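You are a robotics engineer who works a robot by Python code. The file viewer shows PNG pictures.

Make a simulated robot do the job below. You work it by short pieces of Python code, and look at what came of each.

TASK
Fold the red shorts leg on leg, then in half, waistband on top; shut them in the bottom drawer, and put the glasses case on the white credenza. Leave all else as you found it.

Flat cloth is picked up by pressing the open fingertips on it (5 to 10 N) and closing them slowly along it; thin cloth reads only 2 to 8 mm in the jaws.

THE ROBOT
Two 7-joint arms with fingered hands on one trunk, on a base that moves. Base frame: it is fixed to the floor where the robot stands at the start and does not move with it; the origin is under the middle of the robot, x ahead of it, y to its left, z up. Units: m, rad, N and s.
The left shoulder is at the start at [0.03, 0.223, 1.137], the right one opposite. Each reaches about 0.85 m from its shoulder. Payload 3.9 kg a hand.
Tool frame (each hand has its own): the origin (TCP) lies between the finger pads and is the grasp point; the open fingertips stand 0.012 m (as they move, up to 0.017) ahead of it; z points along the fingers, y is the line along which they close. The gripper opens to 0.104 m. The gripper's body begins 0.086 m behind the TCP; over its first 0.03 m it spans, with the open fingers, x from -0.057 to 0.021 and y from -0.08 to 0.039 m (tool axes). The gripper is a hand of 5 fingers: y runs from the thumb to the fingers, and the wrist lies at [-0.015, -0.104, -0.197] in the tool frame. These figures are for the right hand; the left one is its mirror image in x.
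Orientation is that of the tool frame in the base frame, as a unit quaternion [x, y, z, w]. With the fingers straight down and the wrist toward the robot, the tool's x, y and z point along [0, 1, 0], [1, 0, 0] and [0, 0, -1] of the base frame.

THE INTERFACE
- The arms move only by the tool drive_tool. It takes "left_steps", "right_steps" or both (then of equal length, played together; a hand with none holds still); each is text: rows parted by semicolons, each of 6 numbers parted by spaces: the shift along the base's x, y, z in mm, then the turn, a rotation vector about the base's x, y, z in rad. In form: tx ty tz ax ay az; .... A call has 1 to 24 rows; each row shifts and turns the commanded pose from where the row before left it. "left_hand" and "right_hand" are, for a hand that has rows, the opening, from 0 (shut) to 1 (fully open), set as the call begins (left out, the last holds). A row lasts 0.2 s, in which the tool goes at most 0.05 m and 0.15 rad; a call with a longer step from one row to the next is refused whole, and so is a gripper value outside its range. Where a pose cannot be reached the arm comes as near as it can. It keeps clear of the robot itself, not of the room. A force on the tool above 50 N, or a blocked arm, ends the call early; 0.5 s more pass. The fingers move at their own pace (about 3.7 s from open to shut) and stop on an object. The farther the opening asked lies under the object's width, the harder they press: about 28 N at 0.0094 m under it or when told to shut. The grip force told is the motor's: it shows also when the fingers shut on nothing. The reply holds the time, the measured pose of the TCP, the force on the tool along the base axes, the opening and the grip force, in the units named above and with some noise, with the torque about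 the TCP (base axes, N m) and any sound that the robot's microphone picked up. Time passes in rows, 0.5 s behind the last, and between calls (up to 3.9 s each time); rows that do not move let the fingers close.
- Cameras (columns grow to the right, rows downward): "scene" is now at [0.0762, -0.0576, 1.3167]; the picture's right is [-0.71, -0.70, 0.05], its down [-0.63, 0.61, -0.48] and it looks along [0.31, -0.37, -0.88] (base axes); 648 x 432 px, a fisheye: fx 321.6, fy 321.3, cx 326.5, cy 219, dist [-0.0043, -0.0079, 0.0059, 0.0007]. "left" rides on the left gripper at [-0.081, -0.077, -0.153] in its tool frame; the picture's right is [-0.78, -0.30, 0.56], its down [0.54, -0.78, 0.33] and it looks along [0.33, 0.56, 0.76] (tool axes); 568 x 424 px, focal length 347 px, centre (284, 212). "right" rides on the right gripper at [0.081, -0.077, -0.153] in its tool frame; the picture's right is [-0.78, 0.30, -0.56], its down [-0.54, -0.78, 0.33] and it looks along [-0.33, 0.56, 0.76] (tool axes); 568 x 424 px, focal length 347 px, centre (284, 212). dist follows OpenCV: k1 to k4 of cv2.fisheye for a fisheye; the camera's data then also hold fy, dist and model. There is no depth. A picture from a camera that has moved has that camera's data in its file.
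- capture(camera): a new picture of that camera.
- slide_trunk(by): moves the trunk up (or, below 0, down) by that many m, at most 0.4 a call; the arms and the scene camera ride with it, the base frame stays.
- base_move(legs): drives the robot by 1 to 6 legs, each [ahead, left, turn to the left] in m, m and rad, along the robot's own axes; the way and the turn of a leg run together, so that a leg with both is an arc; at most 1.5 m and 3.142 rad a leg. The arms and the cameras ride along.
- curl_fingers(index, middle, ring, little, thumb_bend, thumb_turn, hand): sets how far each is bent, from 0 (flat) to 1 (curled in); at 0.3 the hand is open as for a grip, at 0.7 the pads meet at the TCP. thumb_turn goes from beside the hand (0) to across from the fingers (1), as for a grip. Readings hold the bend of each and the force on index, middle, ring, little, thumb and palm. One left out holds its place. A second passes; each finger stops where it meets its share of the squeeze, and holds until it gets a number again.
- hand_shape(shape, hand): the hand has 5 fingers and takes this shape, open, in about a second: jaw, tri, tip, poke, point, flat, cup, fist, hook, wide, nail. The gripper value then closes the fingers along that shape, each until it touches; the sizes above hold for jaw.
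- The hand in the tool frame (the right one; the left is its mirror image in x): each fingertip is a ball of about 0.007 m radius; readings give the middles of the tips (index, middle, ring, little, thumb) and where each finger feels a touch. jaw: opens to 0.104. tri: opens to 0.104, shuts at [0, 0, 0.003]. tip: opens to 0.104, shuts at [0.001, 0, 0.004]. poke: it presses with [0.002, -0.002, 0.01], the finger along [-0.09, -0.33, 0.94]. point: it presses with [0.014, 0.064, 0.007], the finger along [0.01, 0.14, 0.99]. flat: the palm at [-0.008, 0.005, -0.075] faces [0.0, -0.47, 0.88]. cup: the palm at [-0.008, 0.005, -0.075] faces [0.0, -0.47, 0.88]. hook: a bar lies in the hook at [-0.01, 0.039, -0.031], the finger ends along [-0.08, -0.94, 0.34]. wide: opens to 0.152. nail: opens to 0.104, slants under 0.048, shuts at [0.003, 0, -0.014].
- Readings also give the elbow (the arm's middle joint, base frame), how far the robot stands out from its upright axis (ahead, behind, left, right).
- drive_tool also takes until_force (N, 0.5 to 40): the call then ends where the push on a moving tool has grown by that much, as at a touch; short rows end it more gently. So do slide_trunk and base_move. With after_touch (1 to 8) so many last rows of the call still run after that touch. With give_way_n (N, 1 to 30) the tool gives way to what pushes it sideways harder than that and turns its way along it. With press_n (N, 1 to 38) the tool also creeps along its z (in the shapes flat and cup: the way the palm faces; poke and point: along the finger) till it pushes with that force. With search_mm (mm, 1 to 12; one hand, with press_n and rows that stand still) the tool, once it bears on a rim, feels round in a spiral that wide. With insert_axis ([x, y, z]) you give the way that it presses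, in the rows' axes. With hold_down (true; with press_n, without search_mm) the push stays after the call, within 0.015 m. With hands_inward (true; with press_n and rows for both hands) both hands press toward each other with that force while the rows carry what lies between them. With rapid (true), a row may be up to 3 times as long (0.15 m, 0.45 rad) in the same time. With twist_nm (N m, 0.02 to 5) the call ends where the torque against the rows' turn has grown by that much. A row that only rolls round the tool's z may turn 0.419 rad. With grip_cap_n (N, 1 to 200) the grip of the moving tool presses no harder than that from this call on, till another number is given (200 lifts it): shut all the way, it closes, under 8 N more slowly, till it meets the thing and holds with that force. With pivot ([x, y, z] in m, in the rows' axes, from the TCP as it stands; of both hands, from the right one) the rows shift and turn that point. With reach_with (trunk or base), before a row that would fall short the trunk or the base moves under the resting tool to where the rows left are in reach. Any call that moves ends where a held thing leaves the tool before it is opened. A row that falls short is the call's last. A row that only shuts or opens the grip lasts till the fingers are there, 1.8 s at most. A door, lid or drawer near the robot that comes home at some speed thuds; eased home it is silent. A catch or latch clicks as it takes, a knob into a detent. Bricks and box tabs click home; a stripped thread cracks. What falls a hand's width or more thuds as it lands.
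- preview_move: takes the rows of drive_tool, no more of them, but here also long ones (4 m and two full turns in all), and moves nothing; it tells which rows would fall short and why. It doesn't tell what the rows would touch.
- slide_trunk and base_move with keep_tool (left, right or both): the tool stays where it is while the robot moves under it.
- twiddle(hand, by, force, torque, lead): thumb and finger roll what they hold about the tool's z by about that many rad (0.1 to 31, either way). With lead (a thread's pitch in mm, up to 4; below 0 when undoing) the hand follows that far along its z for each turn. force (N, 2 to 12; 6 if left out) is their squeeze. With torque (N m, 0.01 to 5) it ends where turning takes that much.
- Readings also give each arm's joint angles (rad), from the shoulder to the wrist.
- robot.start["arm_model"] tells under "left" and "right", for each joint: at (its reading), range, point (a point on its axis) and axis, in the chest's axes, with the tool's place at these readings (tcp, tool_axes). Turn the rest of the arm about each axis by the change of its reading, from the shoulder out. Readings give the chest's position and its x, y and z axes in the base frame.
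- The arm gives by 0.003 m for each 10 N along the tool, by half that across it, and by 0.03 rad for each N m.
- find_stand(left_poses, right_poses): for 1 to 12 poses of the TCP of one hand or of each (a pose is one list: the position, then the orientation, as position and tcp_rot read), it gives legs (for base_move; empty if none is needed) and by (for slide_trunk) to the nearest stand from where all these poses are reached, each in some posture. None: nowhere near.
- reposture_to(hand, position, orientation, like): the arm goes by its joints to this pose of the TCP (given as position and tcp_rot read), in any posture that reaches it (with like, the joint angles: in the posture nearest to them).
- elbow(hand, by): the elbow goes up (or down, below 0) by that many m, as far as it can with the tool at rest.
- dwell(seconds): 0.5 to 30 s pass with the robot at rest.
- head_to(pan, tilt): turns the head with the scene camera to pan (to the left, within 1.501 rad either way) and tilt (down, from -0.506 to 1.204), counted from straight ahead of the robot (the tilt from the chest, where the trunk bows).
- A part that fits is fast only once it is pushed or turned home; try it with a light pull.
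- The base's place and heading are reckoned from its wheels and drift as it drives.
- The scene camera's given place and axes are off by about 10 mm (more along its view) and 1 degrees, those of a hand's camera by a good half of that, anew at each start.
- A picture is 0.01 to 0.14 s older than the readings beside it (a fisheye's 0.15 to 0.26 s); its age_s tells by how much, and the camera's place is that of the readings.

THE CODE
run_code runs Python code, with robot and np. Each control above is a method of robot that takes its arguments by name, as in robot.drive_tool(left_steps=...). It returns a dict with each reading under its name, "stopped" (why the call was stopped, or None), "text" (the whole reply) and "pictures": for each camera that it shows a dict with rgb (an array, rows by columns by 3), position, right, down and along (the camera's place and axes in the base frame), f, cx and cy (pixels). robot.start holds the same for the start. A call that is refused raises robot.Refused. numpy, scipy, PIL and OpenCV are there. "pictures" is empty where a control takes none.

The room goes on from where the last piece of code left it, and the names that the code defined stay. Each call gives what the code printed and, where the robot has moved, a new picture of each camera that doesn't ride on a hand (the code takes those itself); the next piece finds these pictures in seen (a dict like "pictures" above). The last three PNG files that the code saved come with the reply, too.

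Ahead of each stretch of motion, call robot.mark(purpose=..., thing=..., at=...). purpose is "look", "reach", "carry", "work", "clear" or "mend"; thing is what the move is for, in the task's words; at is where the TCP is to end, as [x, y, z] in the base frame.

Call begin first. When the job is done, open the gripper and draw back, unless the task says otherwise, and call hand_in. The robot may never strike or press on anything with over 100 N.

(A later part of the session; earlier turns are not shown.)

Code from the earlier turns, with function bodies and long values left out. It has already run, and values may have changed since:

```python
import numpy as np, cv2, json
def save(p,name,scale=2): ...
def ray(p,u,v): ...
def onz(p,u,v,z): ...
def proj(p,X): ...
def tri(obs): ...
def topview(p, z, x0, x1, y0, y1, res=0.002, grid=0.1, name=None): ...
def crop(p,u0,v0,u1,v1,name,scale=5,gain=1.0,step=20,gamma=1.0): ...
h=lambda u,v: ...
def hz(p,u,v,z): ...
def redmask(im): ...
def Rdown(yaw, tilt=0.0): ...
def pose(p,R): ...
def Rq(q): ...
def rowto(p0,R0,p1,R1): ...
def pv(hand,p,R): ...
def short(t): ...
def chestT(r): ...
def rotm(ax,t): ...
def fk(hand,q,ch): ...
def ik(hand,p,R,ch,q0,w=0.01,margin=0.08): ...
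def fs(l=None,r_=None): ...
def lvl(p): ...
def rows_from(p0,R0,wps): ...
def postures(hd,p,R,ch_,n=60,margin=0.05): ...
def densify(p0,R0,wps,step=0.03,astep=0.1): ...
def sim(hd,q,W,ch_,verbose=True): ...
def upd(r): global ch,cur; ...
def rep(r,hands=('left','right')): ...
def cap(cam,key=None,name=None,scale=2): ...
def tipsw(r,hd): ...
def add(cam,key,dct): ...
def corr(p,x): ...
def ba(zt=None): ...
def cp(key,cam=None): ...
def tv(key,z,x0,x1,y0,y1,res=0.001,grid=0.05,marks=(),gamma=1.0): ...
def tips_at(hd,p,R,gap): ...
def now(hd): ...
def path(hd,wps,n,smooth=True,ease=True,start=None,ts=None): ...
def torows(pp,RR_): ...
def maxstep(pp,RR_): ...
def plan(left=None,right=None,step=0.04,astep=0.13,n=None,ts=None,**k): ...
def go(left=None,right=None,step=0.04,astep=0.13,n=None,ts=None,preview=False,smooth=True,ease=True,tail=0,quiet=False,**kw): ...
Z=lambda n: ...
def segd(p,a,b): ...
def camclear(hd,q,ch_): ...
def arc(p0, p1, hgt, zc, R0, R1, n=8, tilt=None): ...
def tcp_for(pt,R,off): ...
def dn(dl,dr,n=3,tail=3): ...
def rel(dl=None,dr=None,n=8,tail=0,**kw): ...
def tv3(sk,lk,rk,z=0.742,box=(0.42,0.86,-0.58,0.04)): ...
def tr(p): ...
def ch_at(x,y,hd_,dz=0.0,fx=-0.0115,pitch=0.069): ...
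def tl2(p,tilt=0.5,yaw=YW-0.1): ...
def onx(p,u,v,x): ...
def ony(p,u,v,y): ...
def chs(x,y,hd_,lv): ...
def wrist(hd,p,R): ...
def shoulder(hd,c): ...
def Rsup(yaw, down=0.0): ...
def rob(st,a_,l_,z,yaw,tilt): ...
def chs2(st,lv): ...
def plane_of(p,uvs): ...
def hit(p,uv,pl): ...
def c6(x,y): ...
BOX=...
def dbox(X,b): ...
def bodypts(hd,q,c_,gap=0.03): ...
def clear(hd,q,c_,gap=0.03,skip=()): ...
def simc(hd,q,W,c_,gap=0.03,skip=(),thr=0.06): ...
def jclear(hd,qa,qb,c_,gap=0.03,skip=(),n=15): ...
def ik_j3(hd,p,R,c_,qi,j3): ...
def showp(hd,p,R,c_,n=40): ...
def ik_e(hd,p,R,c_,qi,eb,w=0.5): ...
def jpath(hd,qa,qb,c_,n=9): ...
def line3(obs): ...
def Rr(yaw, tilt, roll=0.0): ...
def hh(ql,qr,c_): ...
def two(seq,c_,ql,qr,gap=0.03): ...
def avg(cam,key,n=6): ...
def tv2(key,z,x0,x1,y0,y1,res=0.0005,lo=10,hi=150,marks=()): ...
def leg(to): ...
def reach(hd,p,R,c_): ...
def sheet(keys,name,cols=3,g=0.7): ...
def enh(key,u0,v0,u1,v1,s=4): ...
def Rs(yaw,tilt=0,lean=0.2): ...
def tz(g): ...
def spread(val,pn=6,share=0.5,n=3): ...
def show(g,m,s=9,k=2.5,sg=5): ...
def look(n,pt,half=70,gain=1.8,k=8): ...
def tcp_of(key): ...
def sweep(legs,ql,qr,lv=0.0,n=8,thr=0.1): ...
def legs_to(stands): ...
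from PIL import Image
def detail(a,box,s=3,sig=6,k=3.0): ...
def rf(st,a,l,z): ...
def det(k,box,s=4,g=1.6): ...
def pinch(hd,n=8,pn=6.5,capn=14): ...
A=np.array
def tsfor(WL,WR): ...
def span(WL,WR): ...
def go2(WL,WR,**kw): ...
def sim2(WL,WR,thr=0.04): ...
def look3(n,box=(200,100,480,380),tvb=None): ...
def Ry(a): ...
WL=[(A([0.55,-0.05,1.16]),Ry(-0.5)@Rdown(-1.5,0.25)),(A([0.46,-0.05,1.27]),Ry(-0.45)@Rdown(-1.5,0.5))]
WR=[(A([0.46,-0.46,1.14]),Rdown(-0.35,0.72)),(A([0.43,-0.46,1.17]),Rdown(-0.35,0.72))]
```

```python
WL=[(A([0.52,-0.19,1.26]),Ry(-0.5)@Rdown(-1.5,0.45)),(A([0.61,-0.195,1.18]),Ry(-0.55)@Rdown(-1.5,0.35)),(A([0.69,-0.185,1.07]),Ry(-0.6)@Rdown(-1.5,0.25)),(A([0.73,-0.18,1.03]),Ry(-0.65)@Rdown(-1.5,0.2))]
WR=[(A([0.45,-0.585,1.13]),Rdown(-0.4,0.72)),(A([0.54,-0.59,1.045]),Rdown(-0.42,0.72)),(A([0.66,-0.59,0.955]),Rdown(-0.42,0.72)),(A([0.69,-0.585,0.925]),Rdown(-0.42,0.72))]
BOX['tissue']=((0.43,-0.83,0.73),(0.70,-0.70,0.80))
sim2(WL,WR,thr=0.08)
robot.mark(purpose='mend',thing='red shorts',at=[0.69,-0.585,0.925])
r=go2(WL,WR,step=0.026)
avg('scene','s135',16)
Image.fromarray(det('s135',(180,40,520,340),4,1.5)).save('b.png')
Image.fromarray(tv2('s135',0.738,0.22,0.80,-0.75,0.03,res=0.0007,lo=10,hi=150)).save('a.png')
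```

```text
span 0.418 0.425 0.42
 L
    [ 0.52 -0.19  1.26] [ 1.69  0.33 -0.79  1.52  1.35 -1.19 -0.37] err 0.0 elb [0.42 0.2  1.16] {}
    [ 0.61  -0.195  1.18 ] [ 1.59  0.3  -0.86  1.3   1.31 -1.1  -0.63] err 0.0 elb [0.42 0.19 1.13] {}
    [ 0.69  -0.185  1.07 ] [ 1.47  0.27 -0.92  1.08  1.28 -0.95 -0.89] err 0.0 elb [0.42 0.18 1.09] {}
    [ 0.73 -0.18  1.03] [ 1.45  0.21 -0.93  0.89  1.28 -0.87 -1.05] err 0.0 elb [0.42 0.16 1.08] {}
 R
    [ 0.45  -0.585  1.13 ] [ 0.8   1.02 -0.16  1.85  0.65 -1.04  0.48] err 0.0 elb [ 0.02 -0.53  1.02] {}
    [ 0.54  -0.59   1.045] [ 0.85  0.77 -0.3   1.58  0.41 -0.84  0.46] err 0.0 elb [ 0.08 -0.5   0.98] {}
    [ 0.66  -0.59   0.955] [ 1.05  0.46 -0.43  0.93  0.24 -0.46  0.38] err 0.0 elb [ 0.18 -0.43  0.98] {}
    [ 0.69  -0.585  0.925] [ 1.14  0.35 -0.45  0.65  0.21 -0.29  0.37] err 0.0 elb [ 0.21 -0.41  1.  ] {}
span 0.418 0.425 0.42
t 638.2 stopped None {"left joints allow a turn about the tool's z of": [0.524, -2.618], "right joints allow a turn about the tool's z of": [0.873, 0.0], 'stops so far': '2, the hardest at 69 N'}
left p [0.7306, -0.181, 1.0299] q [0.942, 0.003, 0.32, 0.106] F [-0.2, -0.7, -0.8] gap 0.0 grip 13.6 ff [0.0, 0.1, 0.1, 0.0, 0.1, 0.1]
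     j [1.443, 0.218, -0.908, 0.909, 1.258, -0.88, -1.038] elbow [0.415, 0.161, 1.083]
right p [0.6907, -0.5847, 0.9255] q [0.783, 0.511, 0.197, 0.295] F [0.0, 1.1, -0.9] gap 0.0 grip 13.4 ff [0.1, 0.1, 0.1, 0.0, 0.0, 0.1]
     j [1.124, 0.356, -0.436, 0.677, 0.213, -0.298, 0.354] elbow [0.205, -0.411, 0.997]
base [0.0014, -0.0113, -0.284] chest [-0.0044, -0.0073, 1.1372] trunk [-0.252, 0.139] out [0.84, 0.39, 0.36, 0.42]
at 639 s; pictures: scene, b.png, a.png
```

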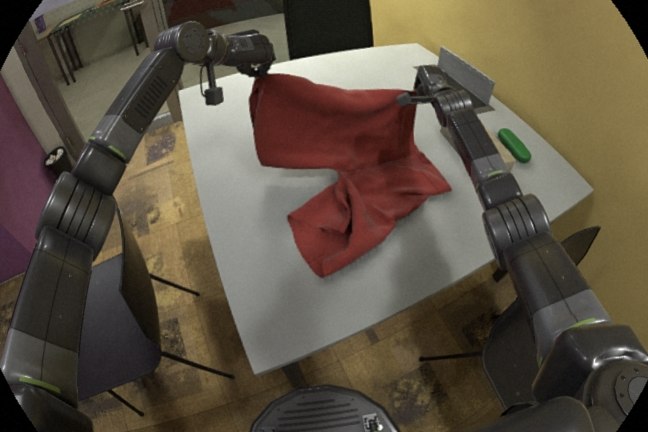

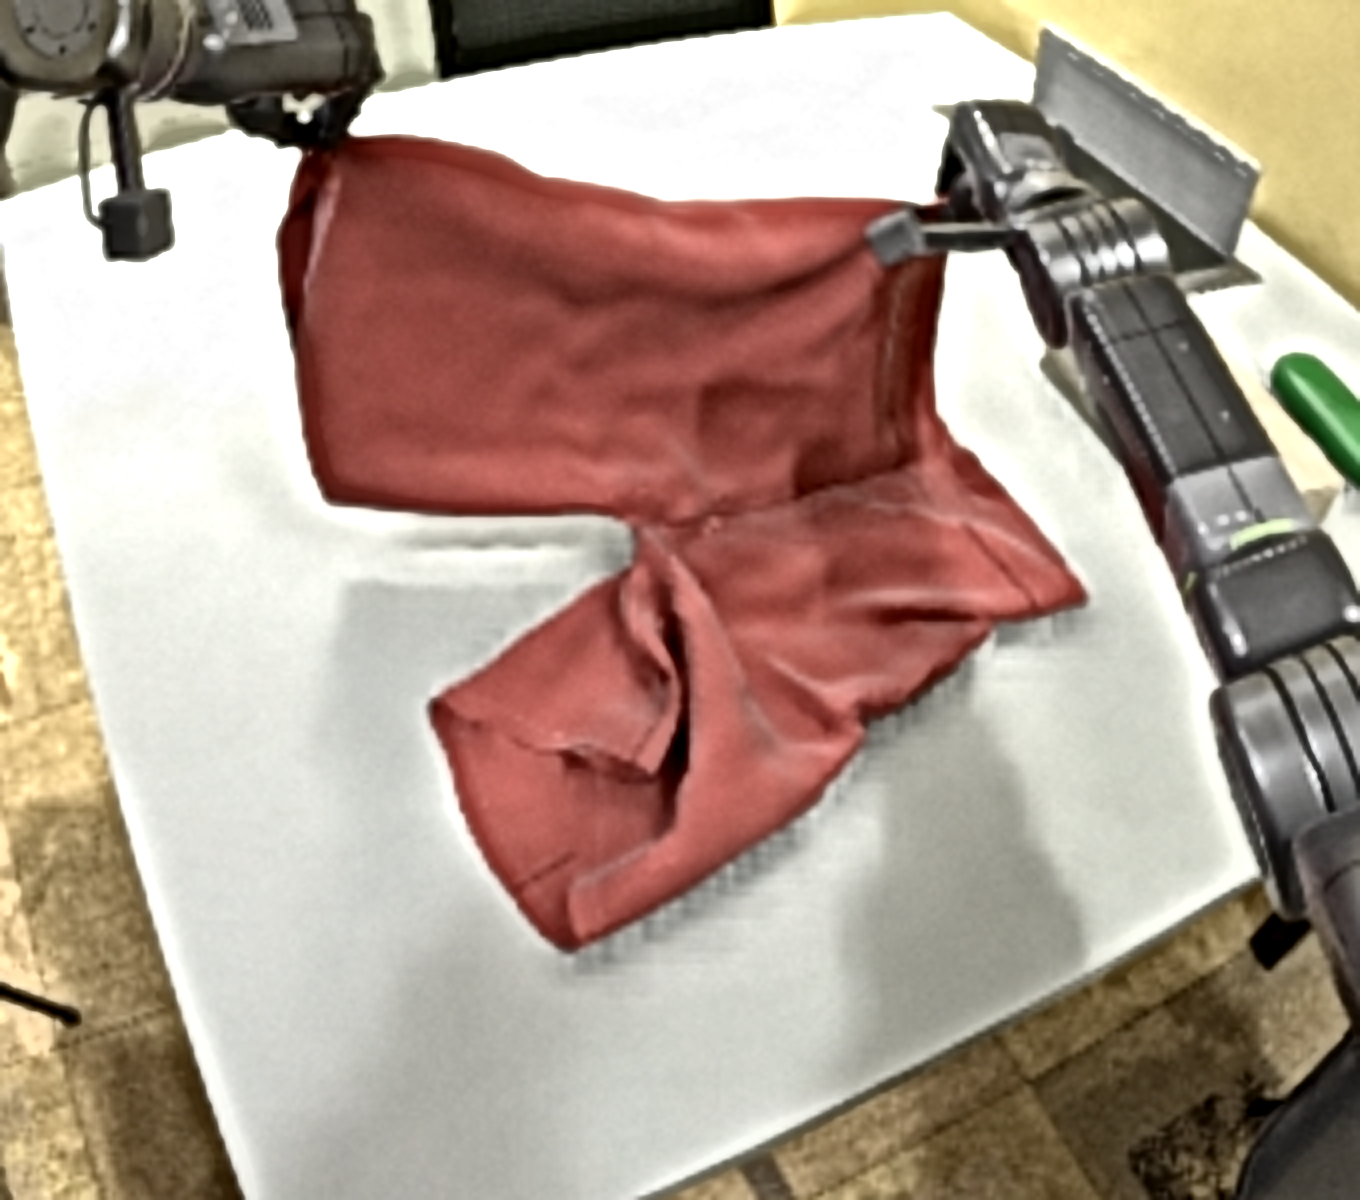

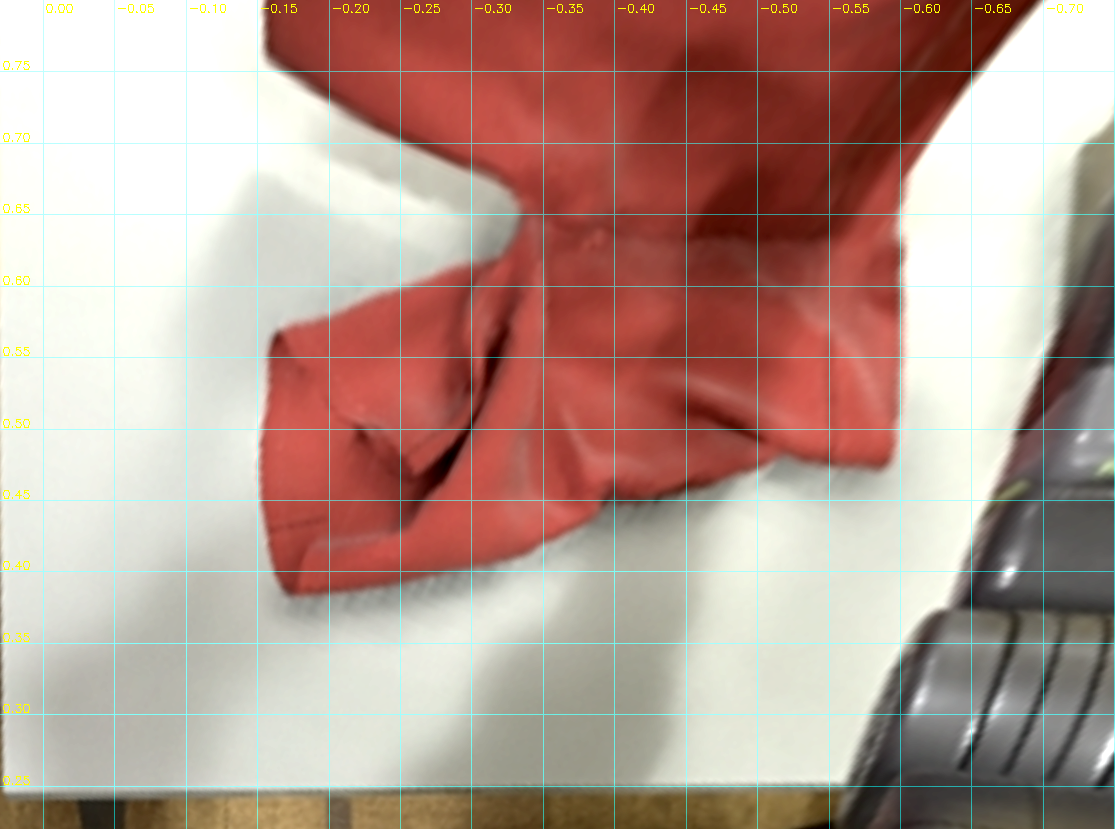

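```python
WL=[(A([0.60,-0.18,1.02]),Ry(-0.45)@Rdown(-1.65,0.1)),(A([0.485,-0.185,0.94]),Ry(-0.2)@Rdown(-1.95,0.03)),(A([0.415,-0.19,0.80]),Rdown(-2.25,0.0))]
WR=[(A([0.615,-0.585,0.93]),Rdown(-0.35,0.55)),(A([0.54,-0.585,0.875]),Rdown(-0.2,0.3)),(A([0.495,-0.582,0.79]),Rdown(-0.05,0.1))]
sim2(WL,WR,thr=0.08)
robot.mark(purpose='work',thing='red shorts',at=[0.495,-0.582,0.79])
r=go2(WL,WR,step=0.028)
look3(136,(240,110,500,330))
```

```text
span 0.4 0.419 0.4
 L
    [ 0.6  -0.18  1.02] [ 1.43  0.31 -0.99  1.35  1.23 -1.19 -0.64] err 0.0 elb [0.42 0.19 1.08] {}
    [ 0.485 -0.185  0.94 ] [ 1.31  0.28 -1.05  1.47  1.41 -1.35 -0.68] err 0.0 elb [0.41 0.18 1.04] {}
    [ 0.415 -0.19   0.8  ] [ 1.1   0.19 -1.15  1.31  1.52 -1.34 -1.04] err 0.0 elb [0.38 0.16 0.97] {'table': (0.06, 'hand')}
 R
    [ 0.615 -0.585  0.93 ] [ 0.98  0.6  -0.49  1.11  0.52 -0.65  0.26] err 0.0 elb [ 0.14 -0.46  0.98] {}
    [ 0.54  -0.585  0.875] [ 0.9   0.77 -0.52  1.21  0.91 -0.83  0.  ] err 0.0 elb [ 0.09 -0.49  0.98] {}
    [ 0.495 -0.582  0.79 ] [ 0.85  0.77 -0.56  1.08  1.11 -0.9  -0.29] err 0.0 elb [ 0.08 -0.49  0.97] {'table': (0.049, 'hand'), 'tissue': (0.072, 'hand')}
span 0.4 0.419 0.4
t 644.4 stopped None {"left joints allow a turn about the tool's z of": [1.92, -2.443], "right joints allow a turn about the tool's z of": [2.094, -0.698], 'stops so far': '2, the hardest at 69 N'}
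left p [0.415, -0.19, 0.8003] q [0.943, -0.334, 0.0, 0.0] F [-0.1, 0.7, 0.0] gap 0.0 grip 14.4 ff [0.0, 0.1, 0.0, 0.0, 0.0, 0.0]
     j [1.101, 0.202, -1.148, 1.309, 1.531, -1.342, -1.042] elbow [0.378, 0.164, 0.975]
right p [0.4943, -0.582, 0.7895] q [0.724, 0.688, 0.034, 0.035] F [0.5, 0.7, -0.6] gap 0.0 grip 13.8 ff [0.0, 0.1, 0.0, 0.0, 0.1, 0.0]
     j [0.857, 0.775, -0.583, 1.087, 1.114, -0.892, -0.274] elbow [0.081, -0.494, 0.976]
base [0.0014, -0.0113, -0.284] chest [-0.0061, -0.0079, 1.1371] trunk [-0.252, 0.139] out [0.68, 0.39, 0.35, 0.52]
at 644 s; pictures: scene, a.png, c.png
```

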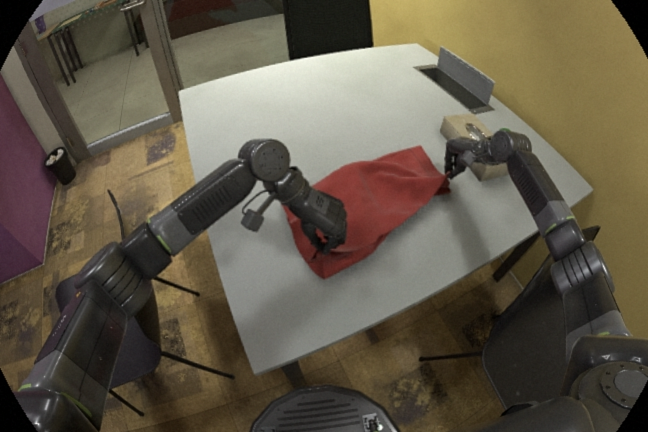

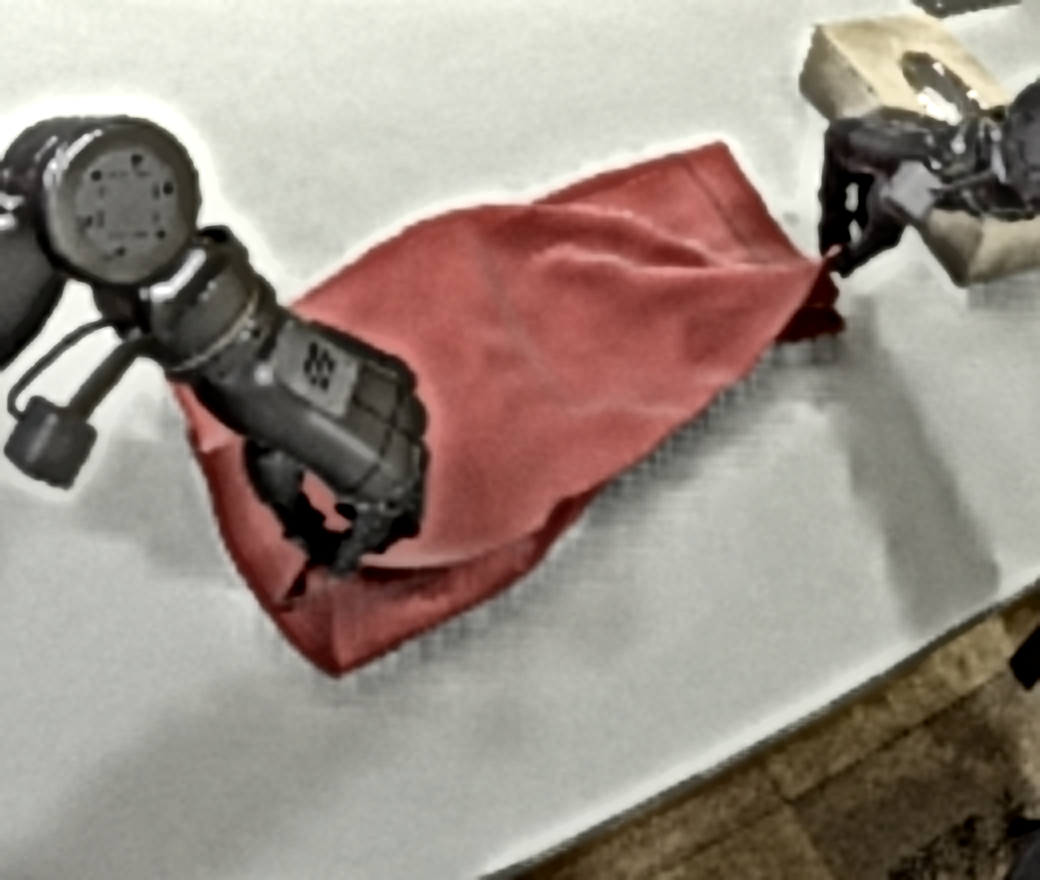

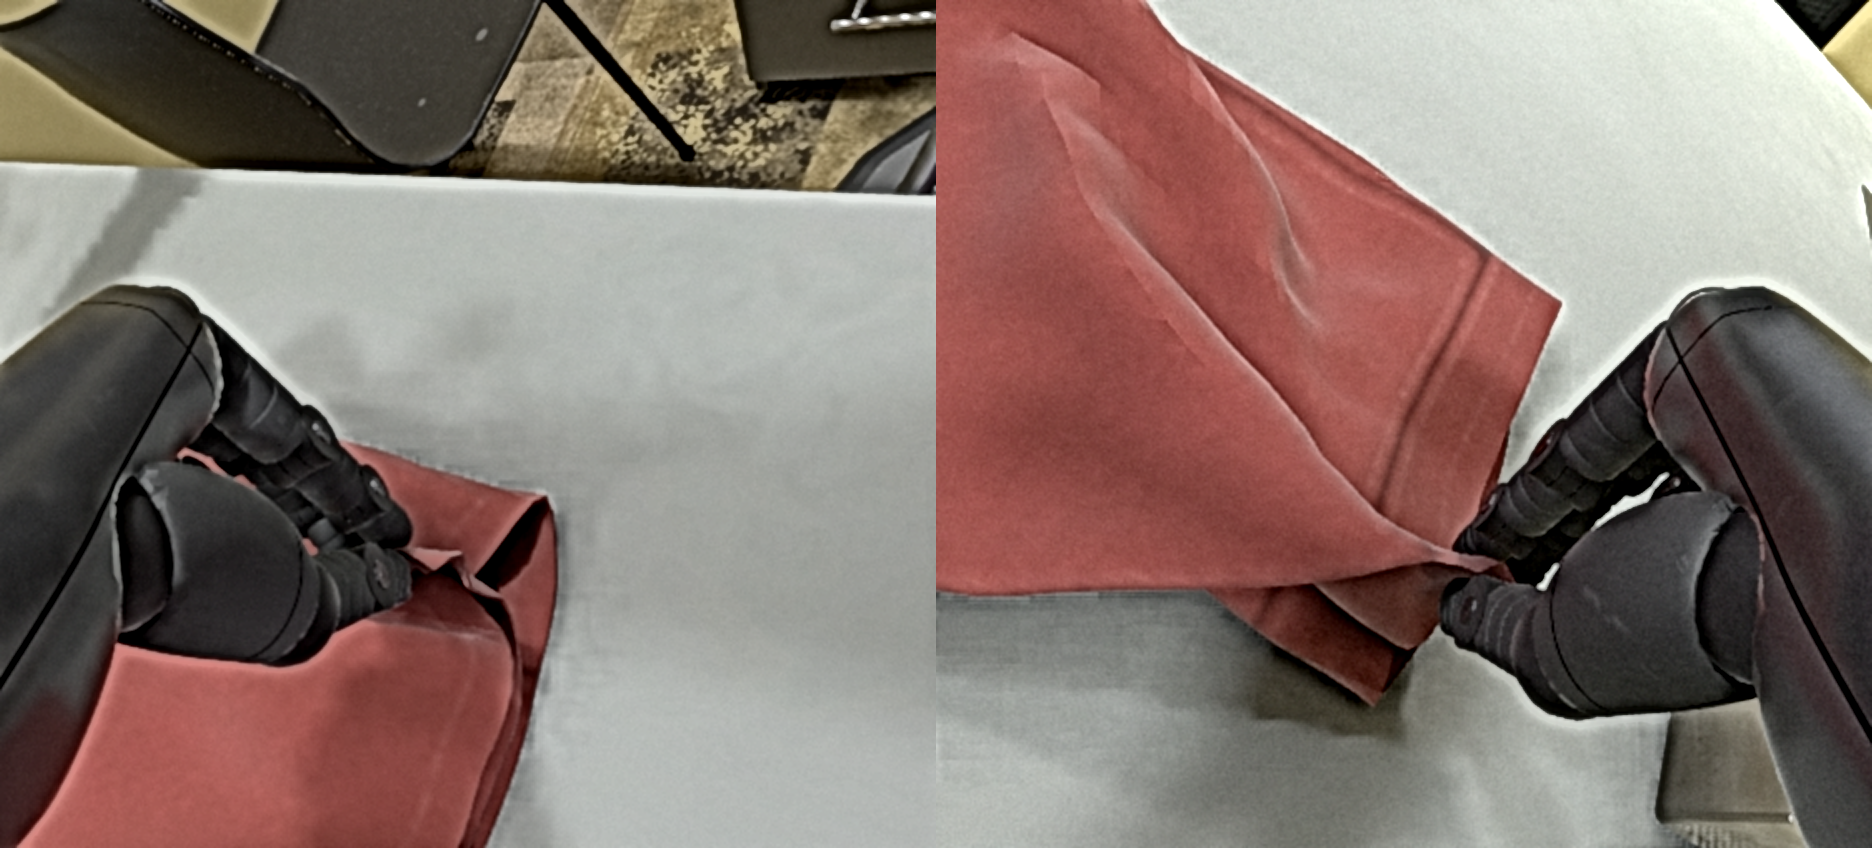

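```python
avg('left','l136',10); avg('right','r136',10)
Image.fromarray(np.hstack([det('l136',(250,200,410,400),5,1.8),det('r136',(110,200,310,400),5,2.0)])).save('c.png')
print('hem',tri([(cp('l136'),372.5,248),(cp('s136'),240+340/4,110+676/4)]))
print('B',tri([(cp('r136'),(1377-936)/2,707/2),(cp('s136'),240+843/4,110+330/4)]))
for k,uv in(('l136',(372.5,248)),('r136',(220.5,353.5))):
    c=cp(k); d=A(c['along'])+A(c['right'])*(uv[0]-c['cx'])/c['f']+A(c['down'])*(uv[1]-c['cy'])/c['f']
    for z in(0.735,0.745,0.755): print(k,z,(A(c['position'])+d*(z-c['position'][2])/d[2]).round(3))
```

```text
hem (array([ 0.3777, -0.1773,  0.7371]), [0.0007, 0.0007])
B (array([ 0.4662, -0.5877,  0.7334]), [0.0009, 0.0009])
l136 0.735 [ 0.378 -0.179  0.735]
l136 0.745 [ 0.379 -0.174  0.745]
l136 0.755 [ 0.38  -0.17   0.755]
r136 0.735 [ 0.465 -0.588  0.735]
r136 0.745 [ 0.462 -0.583  0.745]
r136 0.755 [ 0.46  -0.579  0.755]
at 644 s; pictures: c.png
```

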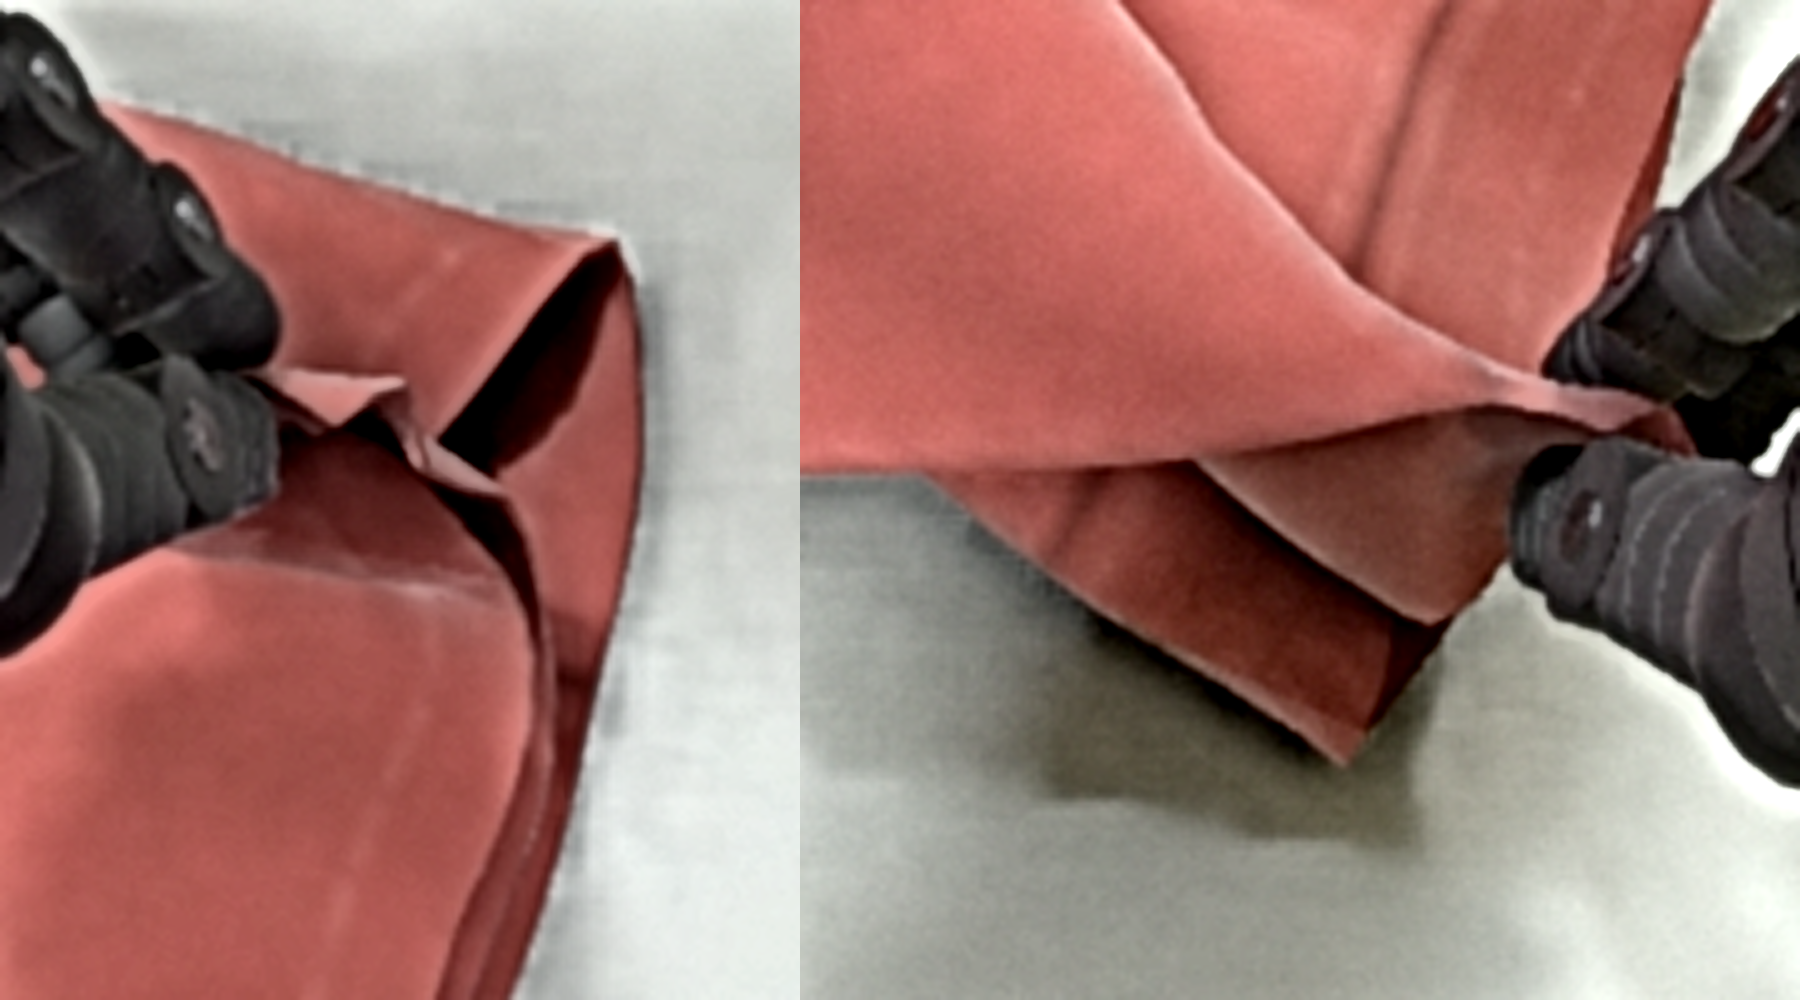

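```python
WL=[(A([0.422,-0.205,0.77]),Rdown(-2.3,0.0)),(A([0.405,-0.208,0.757]),Rdown(-2.3,0.0)),(A([0.368,-0.203,0.755]),Rdown(-2.3,0.0))]
WR=[(A([0.485,-0.584,0.778]),Rdown(-0.03,0.06)),(A([0.476,-0.585,0.765]),Rdown(0.0,0.03)),(A([0.467,-0.584,0.757]),Rdown(0.0,0.0))]
r=go2(WL,WR,step=0.012)
avg('left','l137',8); avg('right','r137',8); avg('scene','s137',8)
Image.fromarray(np.hstack([det('l137',(230,180,430,400),4,1.8),det('r137',(110,180,330,400),4,2.0)])).save('c.png')
Image.fromarray(det('s137',(260,120,480,310),5,1.3)).save('a.png')
```

```text
span 0.383 0.4 0.394
t 647.2 stopped None {"left joints allow a turn about the tool's z of": [2.094, -2.618], "right joints allow a turn about the tool's z of": [2.094, -0.524], 'stops so far': '2, the hardest at 69 N'}
left p [0.3682, -0.2021, 0.7551] q [0.935, -0.356, -0.001, -0.001] F [0.8, 0.4, 0.0] gap 0.0 grip 13.8 ff [0.1, 0.0, 0.0, 0.0, 0.0, 0.0]
     j [1.019, 0.175, -1.223, 1.354, 1.468, -1.264, -1.031] elbow [0.362, 0.158, 0.95]
right p [0.4667, -0.5841, 0.757] q [0.707, 0.707, 0.0, 0.001] F [1.0, 0.9, -0.2] gap 0.0 grip 14.1 ff [0.0, 0.0, 0.0, 0.0, 0.0, 0.0]
     j [0.833, 0.782, -0.599, 1.047, 1.157, -0.941, -0.365] elbow [0.076, -0.494, 0.972]
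base [0.0014, -0.0113, -0.284] chest [-0.0062, -0.008, 1.1367] trunk [-0.252, 0.139] out [0.66, 0.39, 0.33, 0.53]
at 647 s; pictures: scene, c.png, a.png
```

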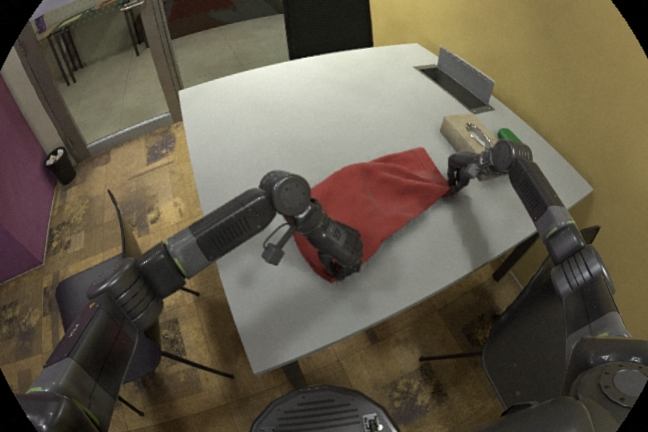

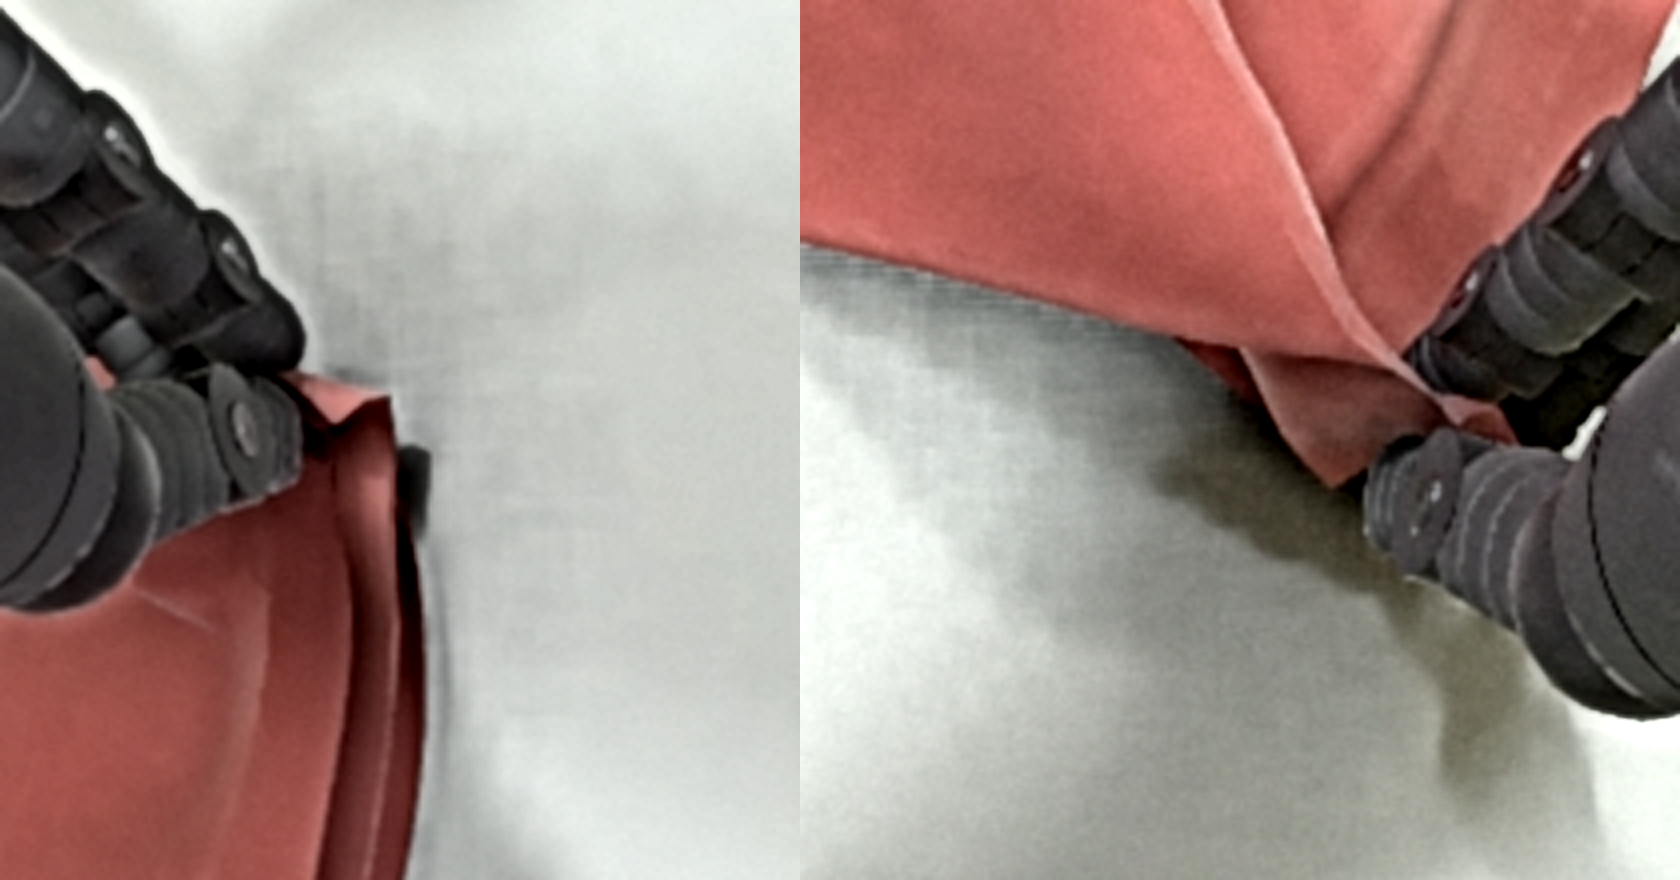

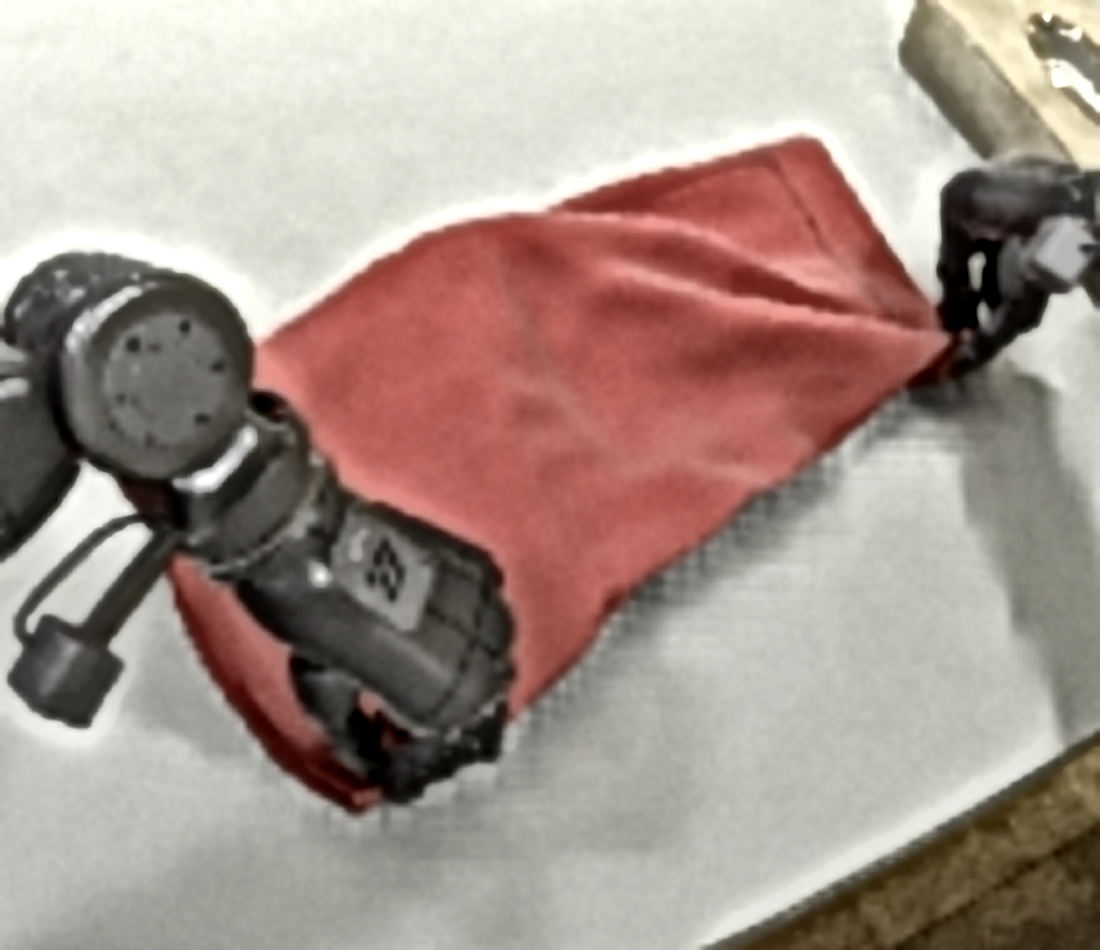

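```python
r=go([(A([0.378,-0.203,0.762]),Rdown(-2.3,0.0)),(A([0.386,-0.203,0.757]),Rdown(-2.3,0.0))],step=0.01,quiet=True)
robot.mark(purpose='reach',thing='red shorts',at=[0.40,-0.218,0.79])
r=rel([0,0,0],[0,0,0],n=4,left_hand=0.35,right_hand=0.35)
WL=[(A([0.386,-0.205,0.785]),Rdown(-2.25,0.0)),(A([0.402,-0.215,0.795]),Rdown(-1.5,0.0))]
WR=[(A([0.468,-0.583,0.785]),Rdown(0.0,0.0)),(A([0.488,-0.568,0.795]),Rdown(-0.05,0.0))]
r=go2(WL,WR,step=0.02)
avg('left','l138',8); avg('right','r138',8); avg('scene','s138',8)
Image.fromarray(np.hstack([det('l138',(210,160,450,424),4,1.6),det('r138',(90,160,330,424),4,1.8)])).save('c.png')
Image.fromarray(np.hstack([tv2('l138',0.745,0.32,0.52,-0.32,-0.12,res=0.0003,lo=15,hi=150),tv2('r138',0.745,0.40,0.60,-0.66,-0.46,res=0.0003,lo=15,hi=150)])).save('b.png')
```

```text
t 650.0 stopped None {'left_mean force': [-0.01, 0.54, 0.14], 'right_mean force': [0.53, 0.88, -0.15], "left joints allow a turn about the tool's z of": [1.571, -2.618], "right joints allow a turn about the tool's z of": [2.094, -0.524], 'stops so far': '2, the hardest at 69 N'}
left p [0.3862, -0.2037, 0.7568] q [0.935, -0.356, -0.001, 0.002] F [0.1, 0.5, 0.1] gap 0.0363 grip 0.1 ff [0.1, 0.0, 0.0, 0.0, 0.0, 0.0]
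     j [1.035, 0.159, -1.203, 1.281, 1.496, -1.279, -1.094] elbow [0.364, 0.153, 0.954]
right p [0.4667, -0.5841, 0.757] q [0.707, 0.707, 0.0, 0.001] F [0.4, 0.8, -0.1] gap 0.0369 grip 0.0 ff [0.0, 0.1, 0.0, 0.1, 0.0, 0.0]
     j [0.833, 0.782, -0.599, 1.047, 1.157, -0.941, -0.363] elbow [0.076, -0.494, 0.972]
base [0.0014, -0.0113, -0.284] chest [-0.0062, -0.008, 1.1367] trunk [-0.252, 0.139] out [0.67, 0.39, 0.33, 0.53]
span 0.363 0.389 0.363
t 652.6 stopped None {"left joints allow a turn about the tool's z of": [1.92, -1.745], "right joints allow a turn about the tool's z of": [2.094, -0.698], 'stops so far': '2, the hardest at 69 N'}
left p [0.402, -0.2149, 0.7952] q [0.999, 0.035, 0.002, -0.002] F [0.2, 0.5, 0.0] gap 0.0363 grip 0.1 ff [0.0, 0.0, 0.1, 0.0, 0.1, 0.0]
     j [1.0, 0.262, -1.19, 1.635, 0.969, -1.117, -0.028] elbow [0.363, 0.188, 0.948]
right p [0.4881, -0.5676, 0.7947] q [0.723, 0.691, -0.002, -0.001] F [0.4, 0.9, -0.3] gap 0.0369 grip 0.1 ff [0.0, 0.1, 0.0, 0.1, 0.1, 0.0]
     j [0.916, 0.773, -0.648, 1.107, 1.08, -1.007, -0.197] elbow [0.09, -0.496, 0.985]
base [0.0014, -0.0113, -0.284] chest [-0.0062, -0.0078, 1.1367] trunk [-0.252, 0.139] out [0.69, 0.39, 0.36, 0.52]
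at 653 s; pictures: scene, c.png, b.png
```

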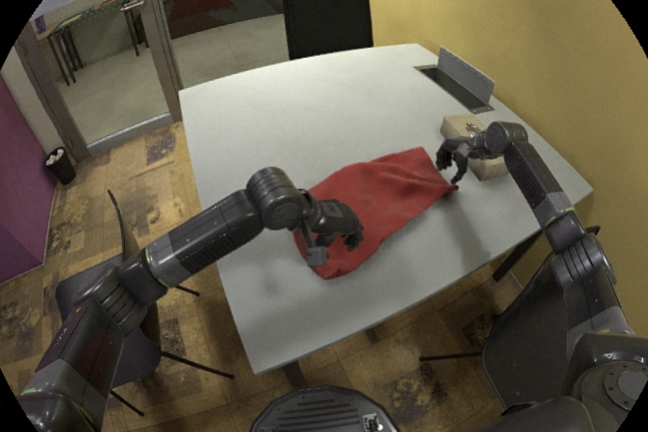

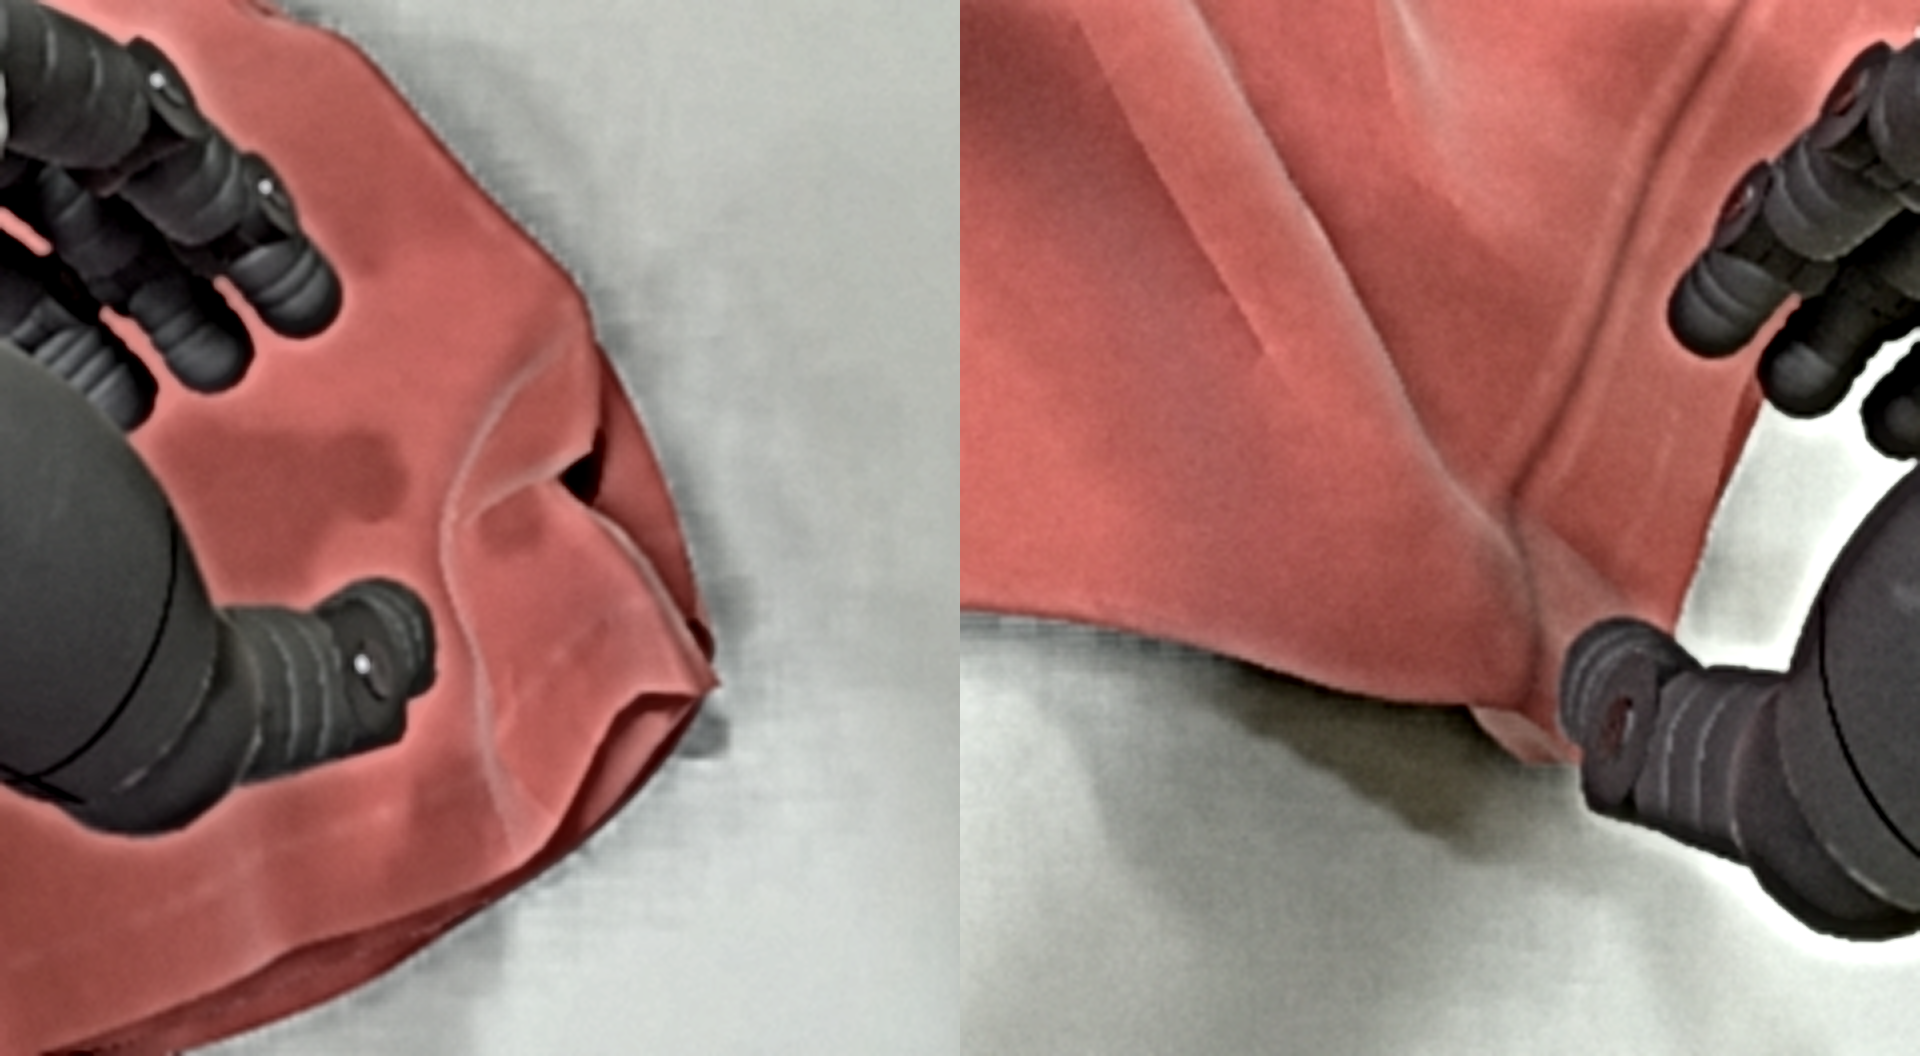

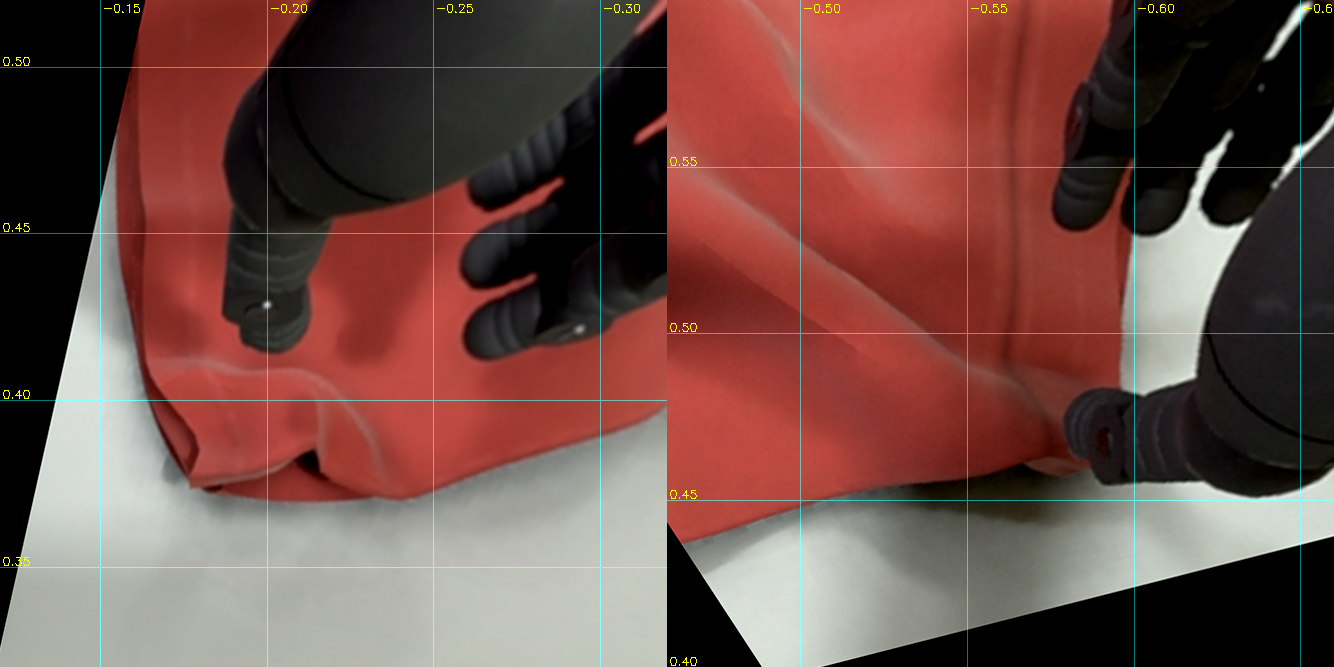

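```python
WL=[(A([0.400,-0.212,0.762]),Rdown(-1.5,0.0))]
WR=[(A([0.497,-0.571,0.762]),Rdown(-0.05,0.0))]
robot.mark(purpose='reach',thing='red shorts',at=[0.400,-0.212,0.746])
r=go2(WL,WR,step=0.015,quiet=True)
r=rel([0,0,-20],[0,0,-20],n=5,until_force=3)
```

```text
span 0.363 0.372 0.372
t 655.2 stopped stopped in row 5 (right hand): the force on the tool changed by as much as was asked; the commanded pose now lies on the row's line, as far along as the tool got {"left joints allow a turn about the tool's z of": [1.745, -1.92], "right joints allow a turn about the tool's z of": [1.745, -0.524], 'stops so far': '2, the hardest at 69 N', 'stopped in row 5 (right hand)': "the force on the tool changed by as much as was asked; the commanded pose now lies on the row's line, as far along as the tool got"}
left p [0.3998, -0.2121, 0.7465] q [0.999, 0.034, 0.0, 0.001] F [0.2, 0.7, 1.0] gap 0.0363 grip 0.1 ff [0.1, 0.1, 0.1, 0.0, 0.1, 0.0]
     j [0.925, 0.262, -1.22, 1.567, 0.929, -1.019, -0.086] elbow [0.349, 0.192, 0.928]
right p [0.4975, -0.5721, 0.7481] q [0.726, 0.688, 0.001, 0.003] F [0.0, 1.0, 2.2] gap 0.0341 grip 0.0 ff [0.0, 0.1, 0.1, 0.0, 0.0, 0.0]
     j [0.899, 0.695, -0.648, 0.948, 1.08, -0.901, -0.293] elbow [0.105, -0.48, 0.971]
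base [0.0014, -0.0113, -0.284] chest [-0.0065, -0.0074, 1.1367] trunk [-0.252, 0.139] out [0.7, 0.39, 0.36, 0.5]
at 655 s; pictures: scene
```

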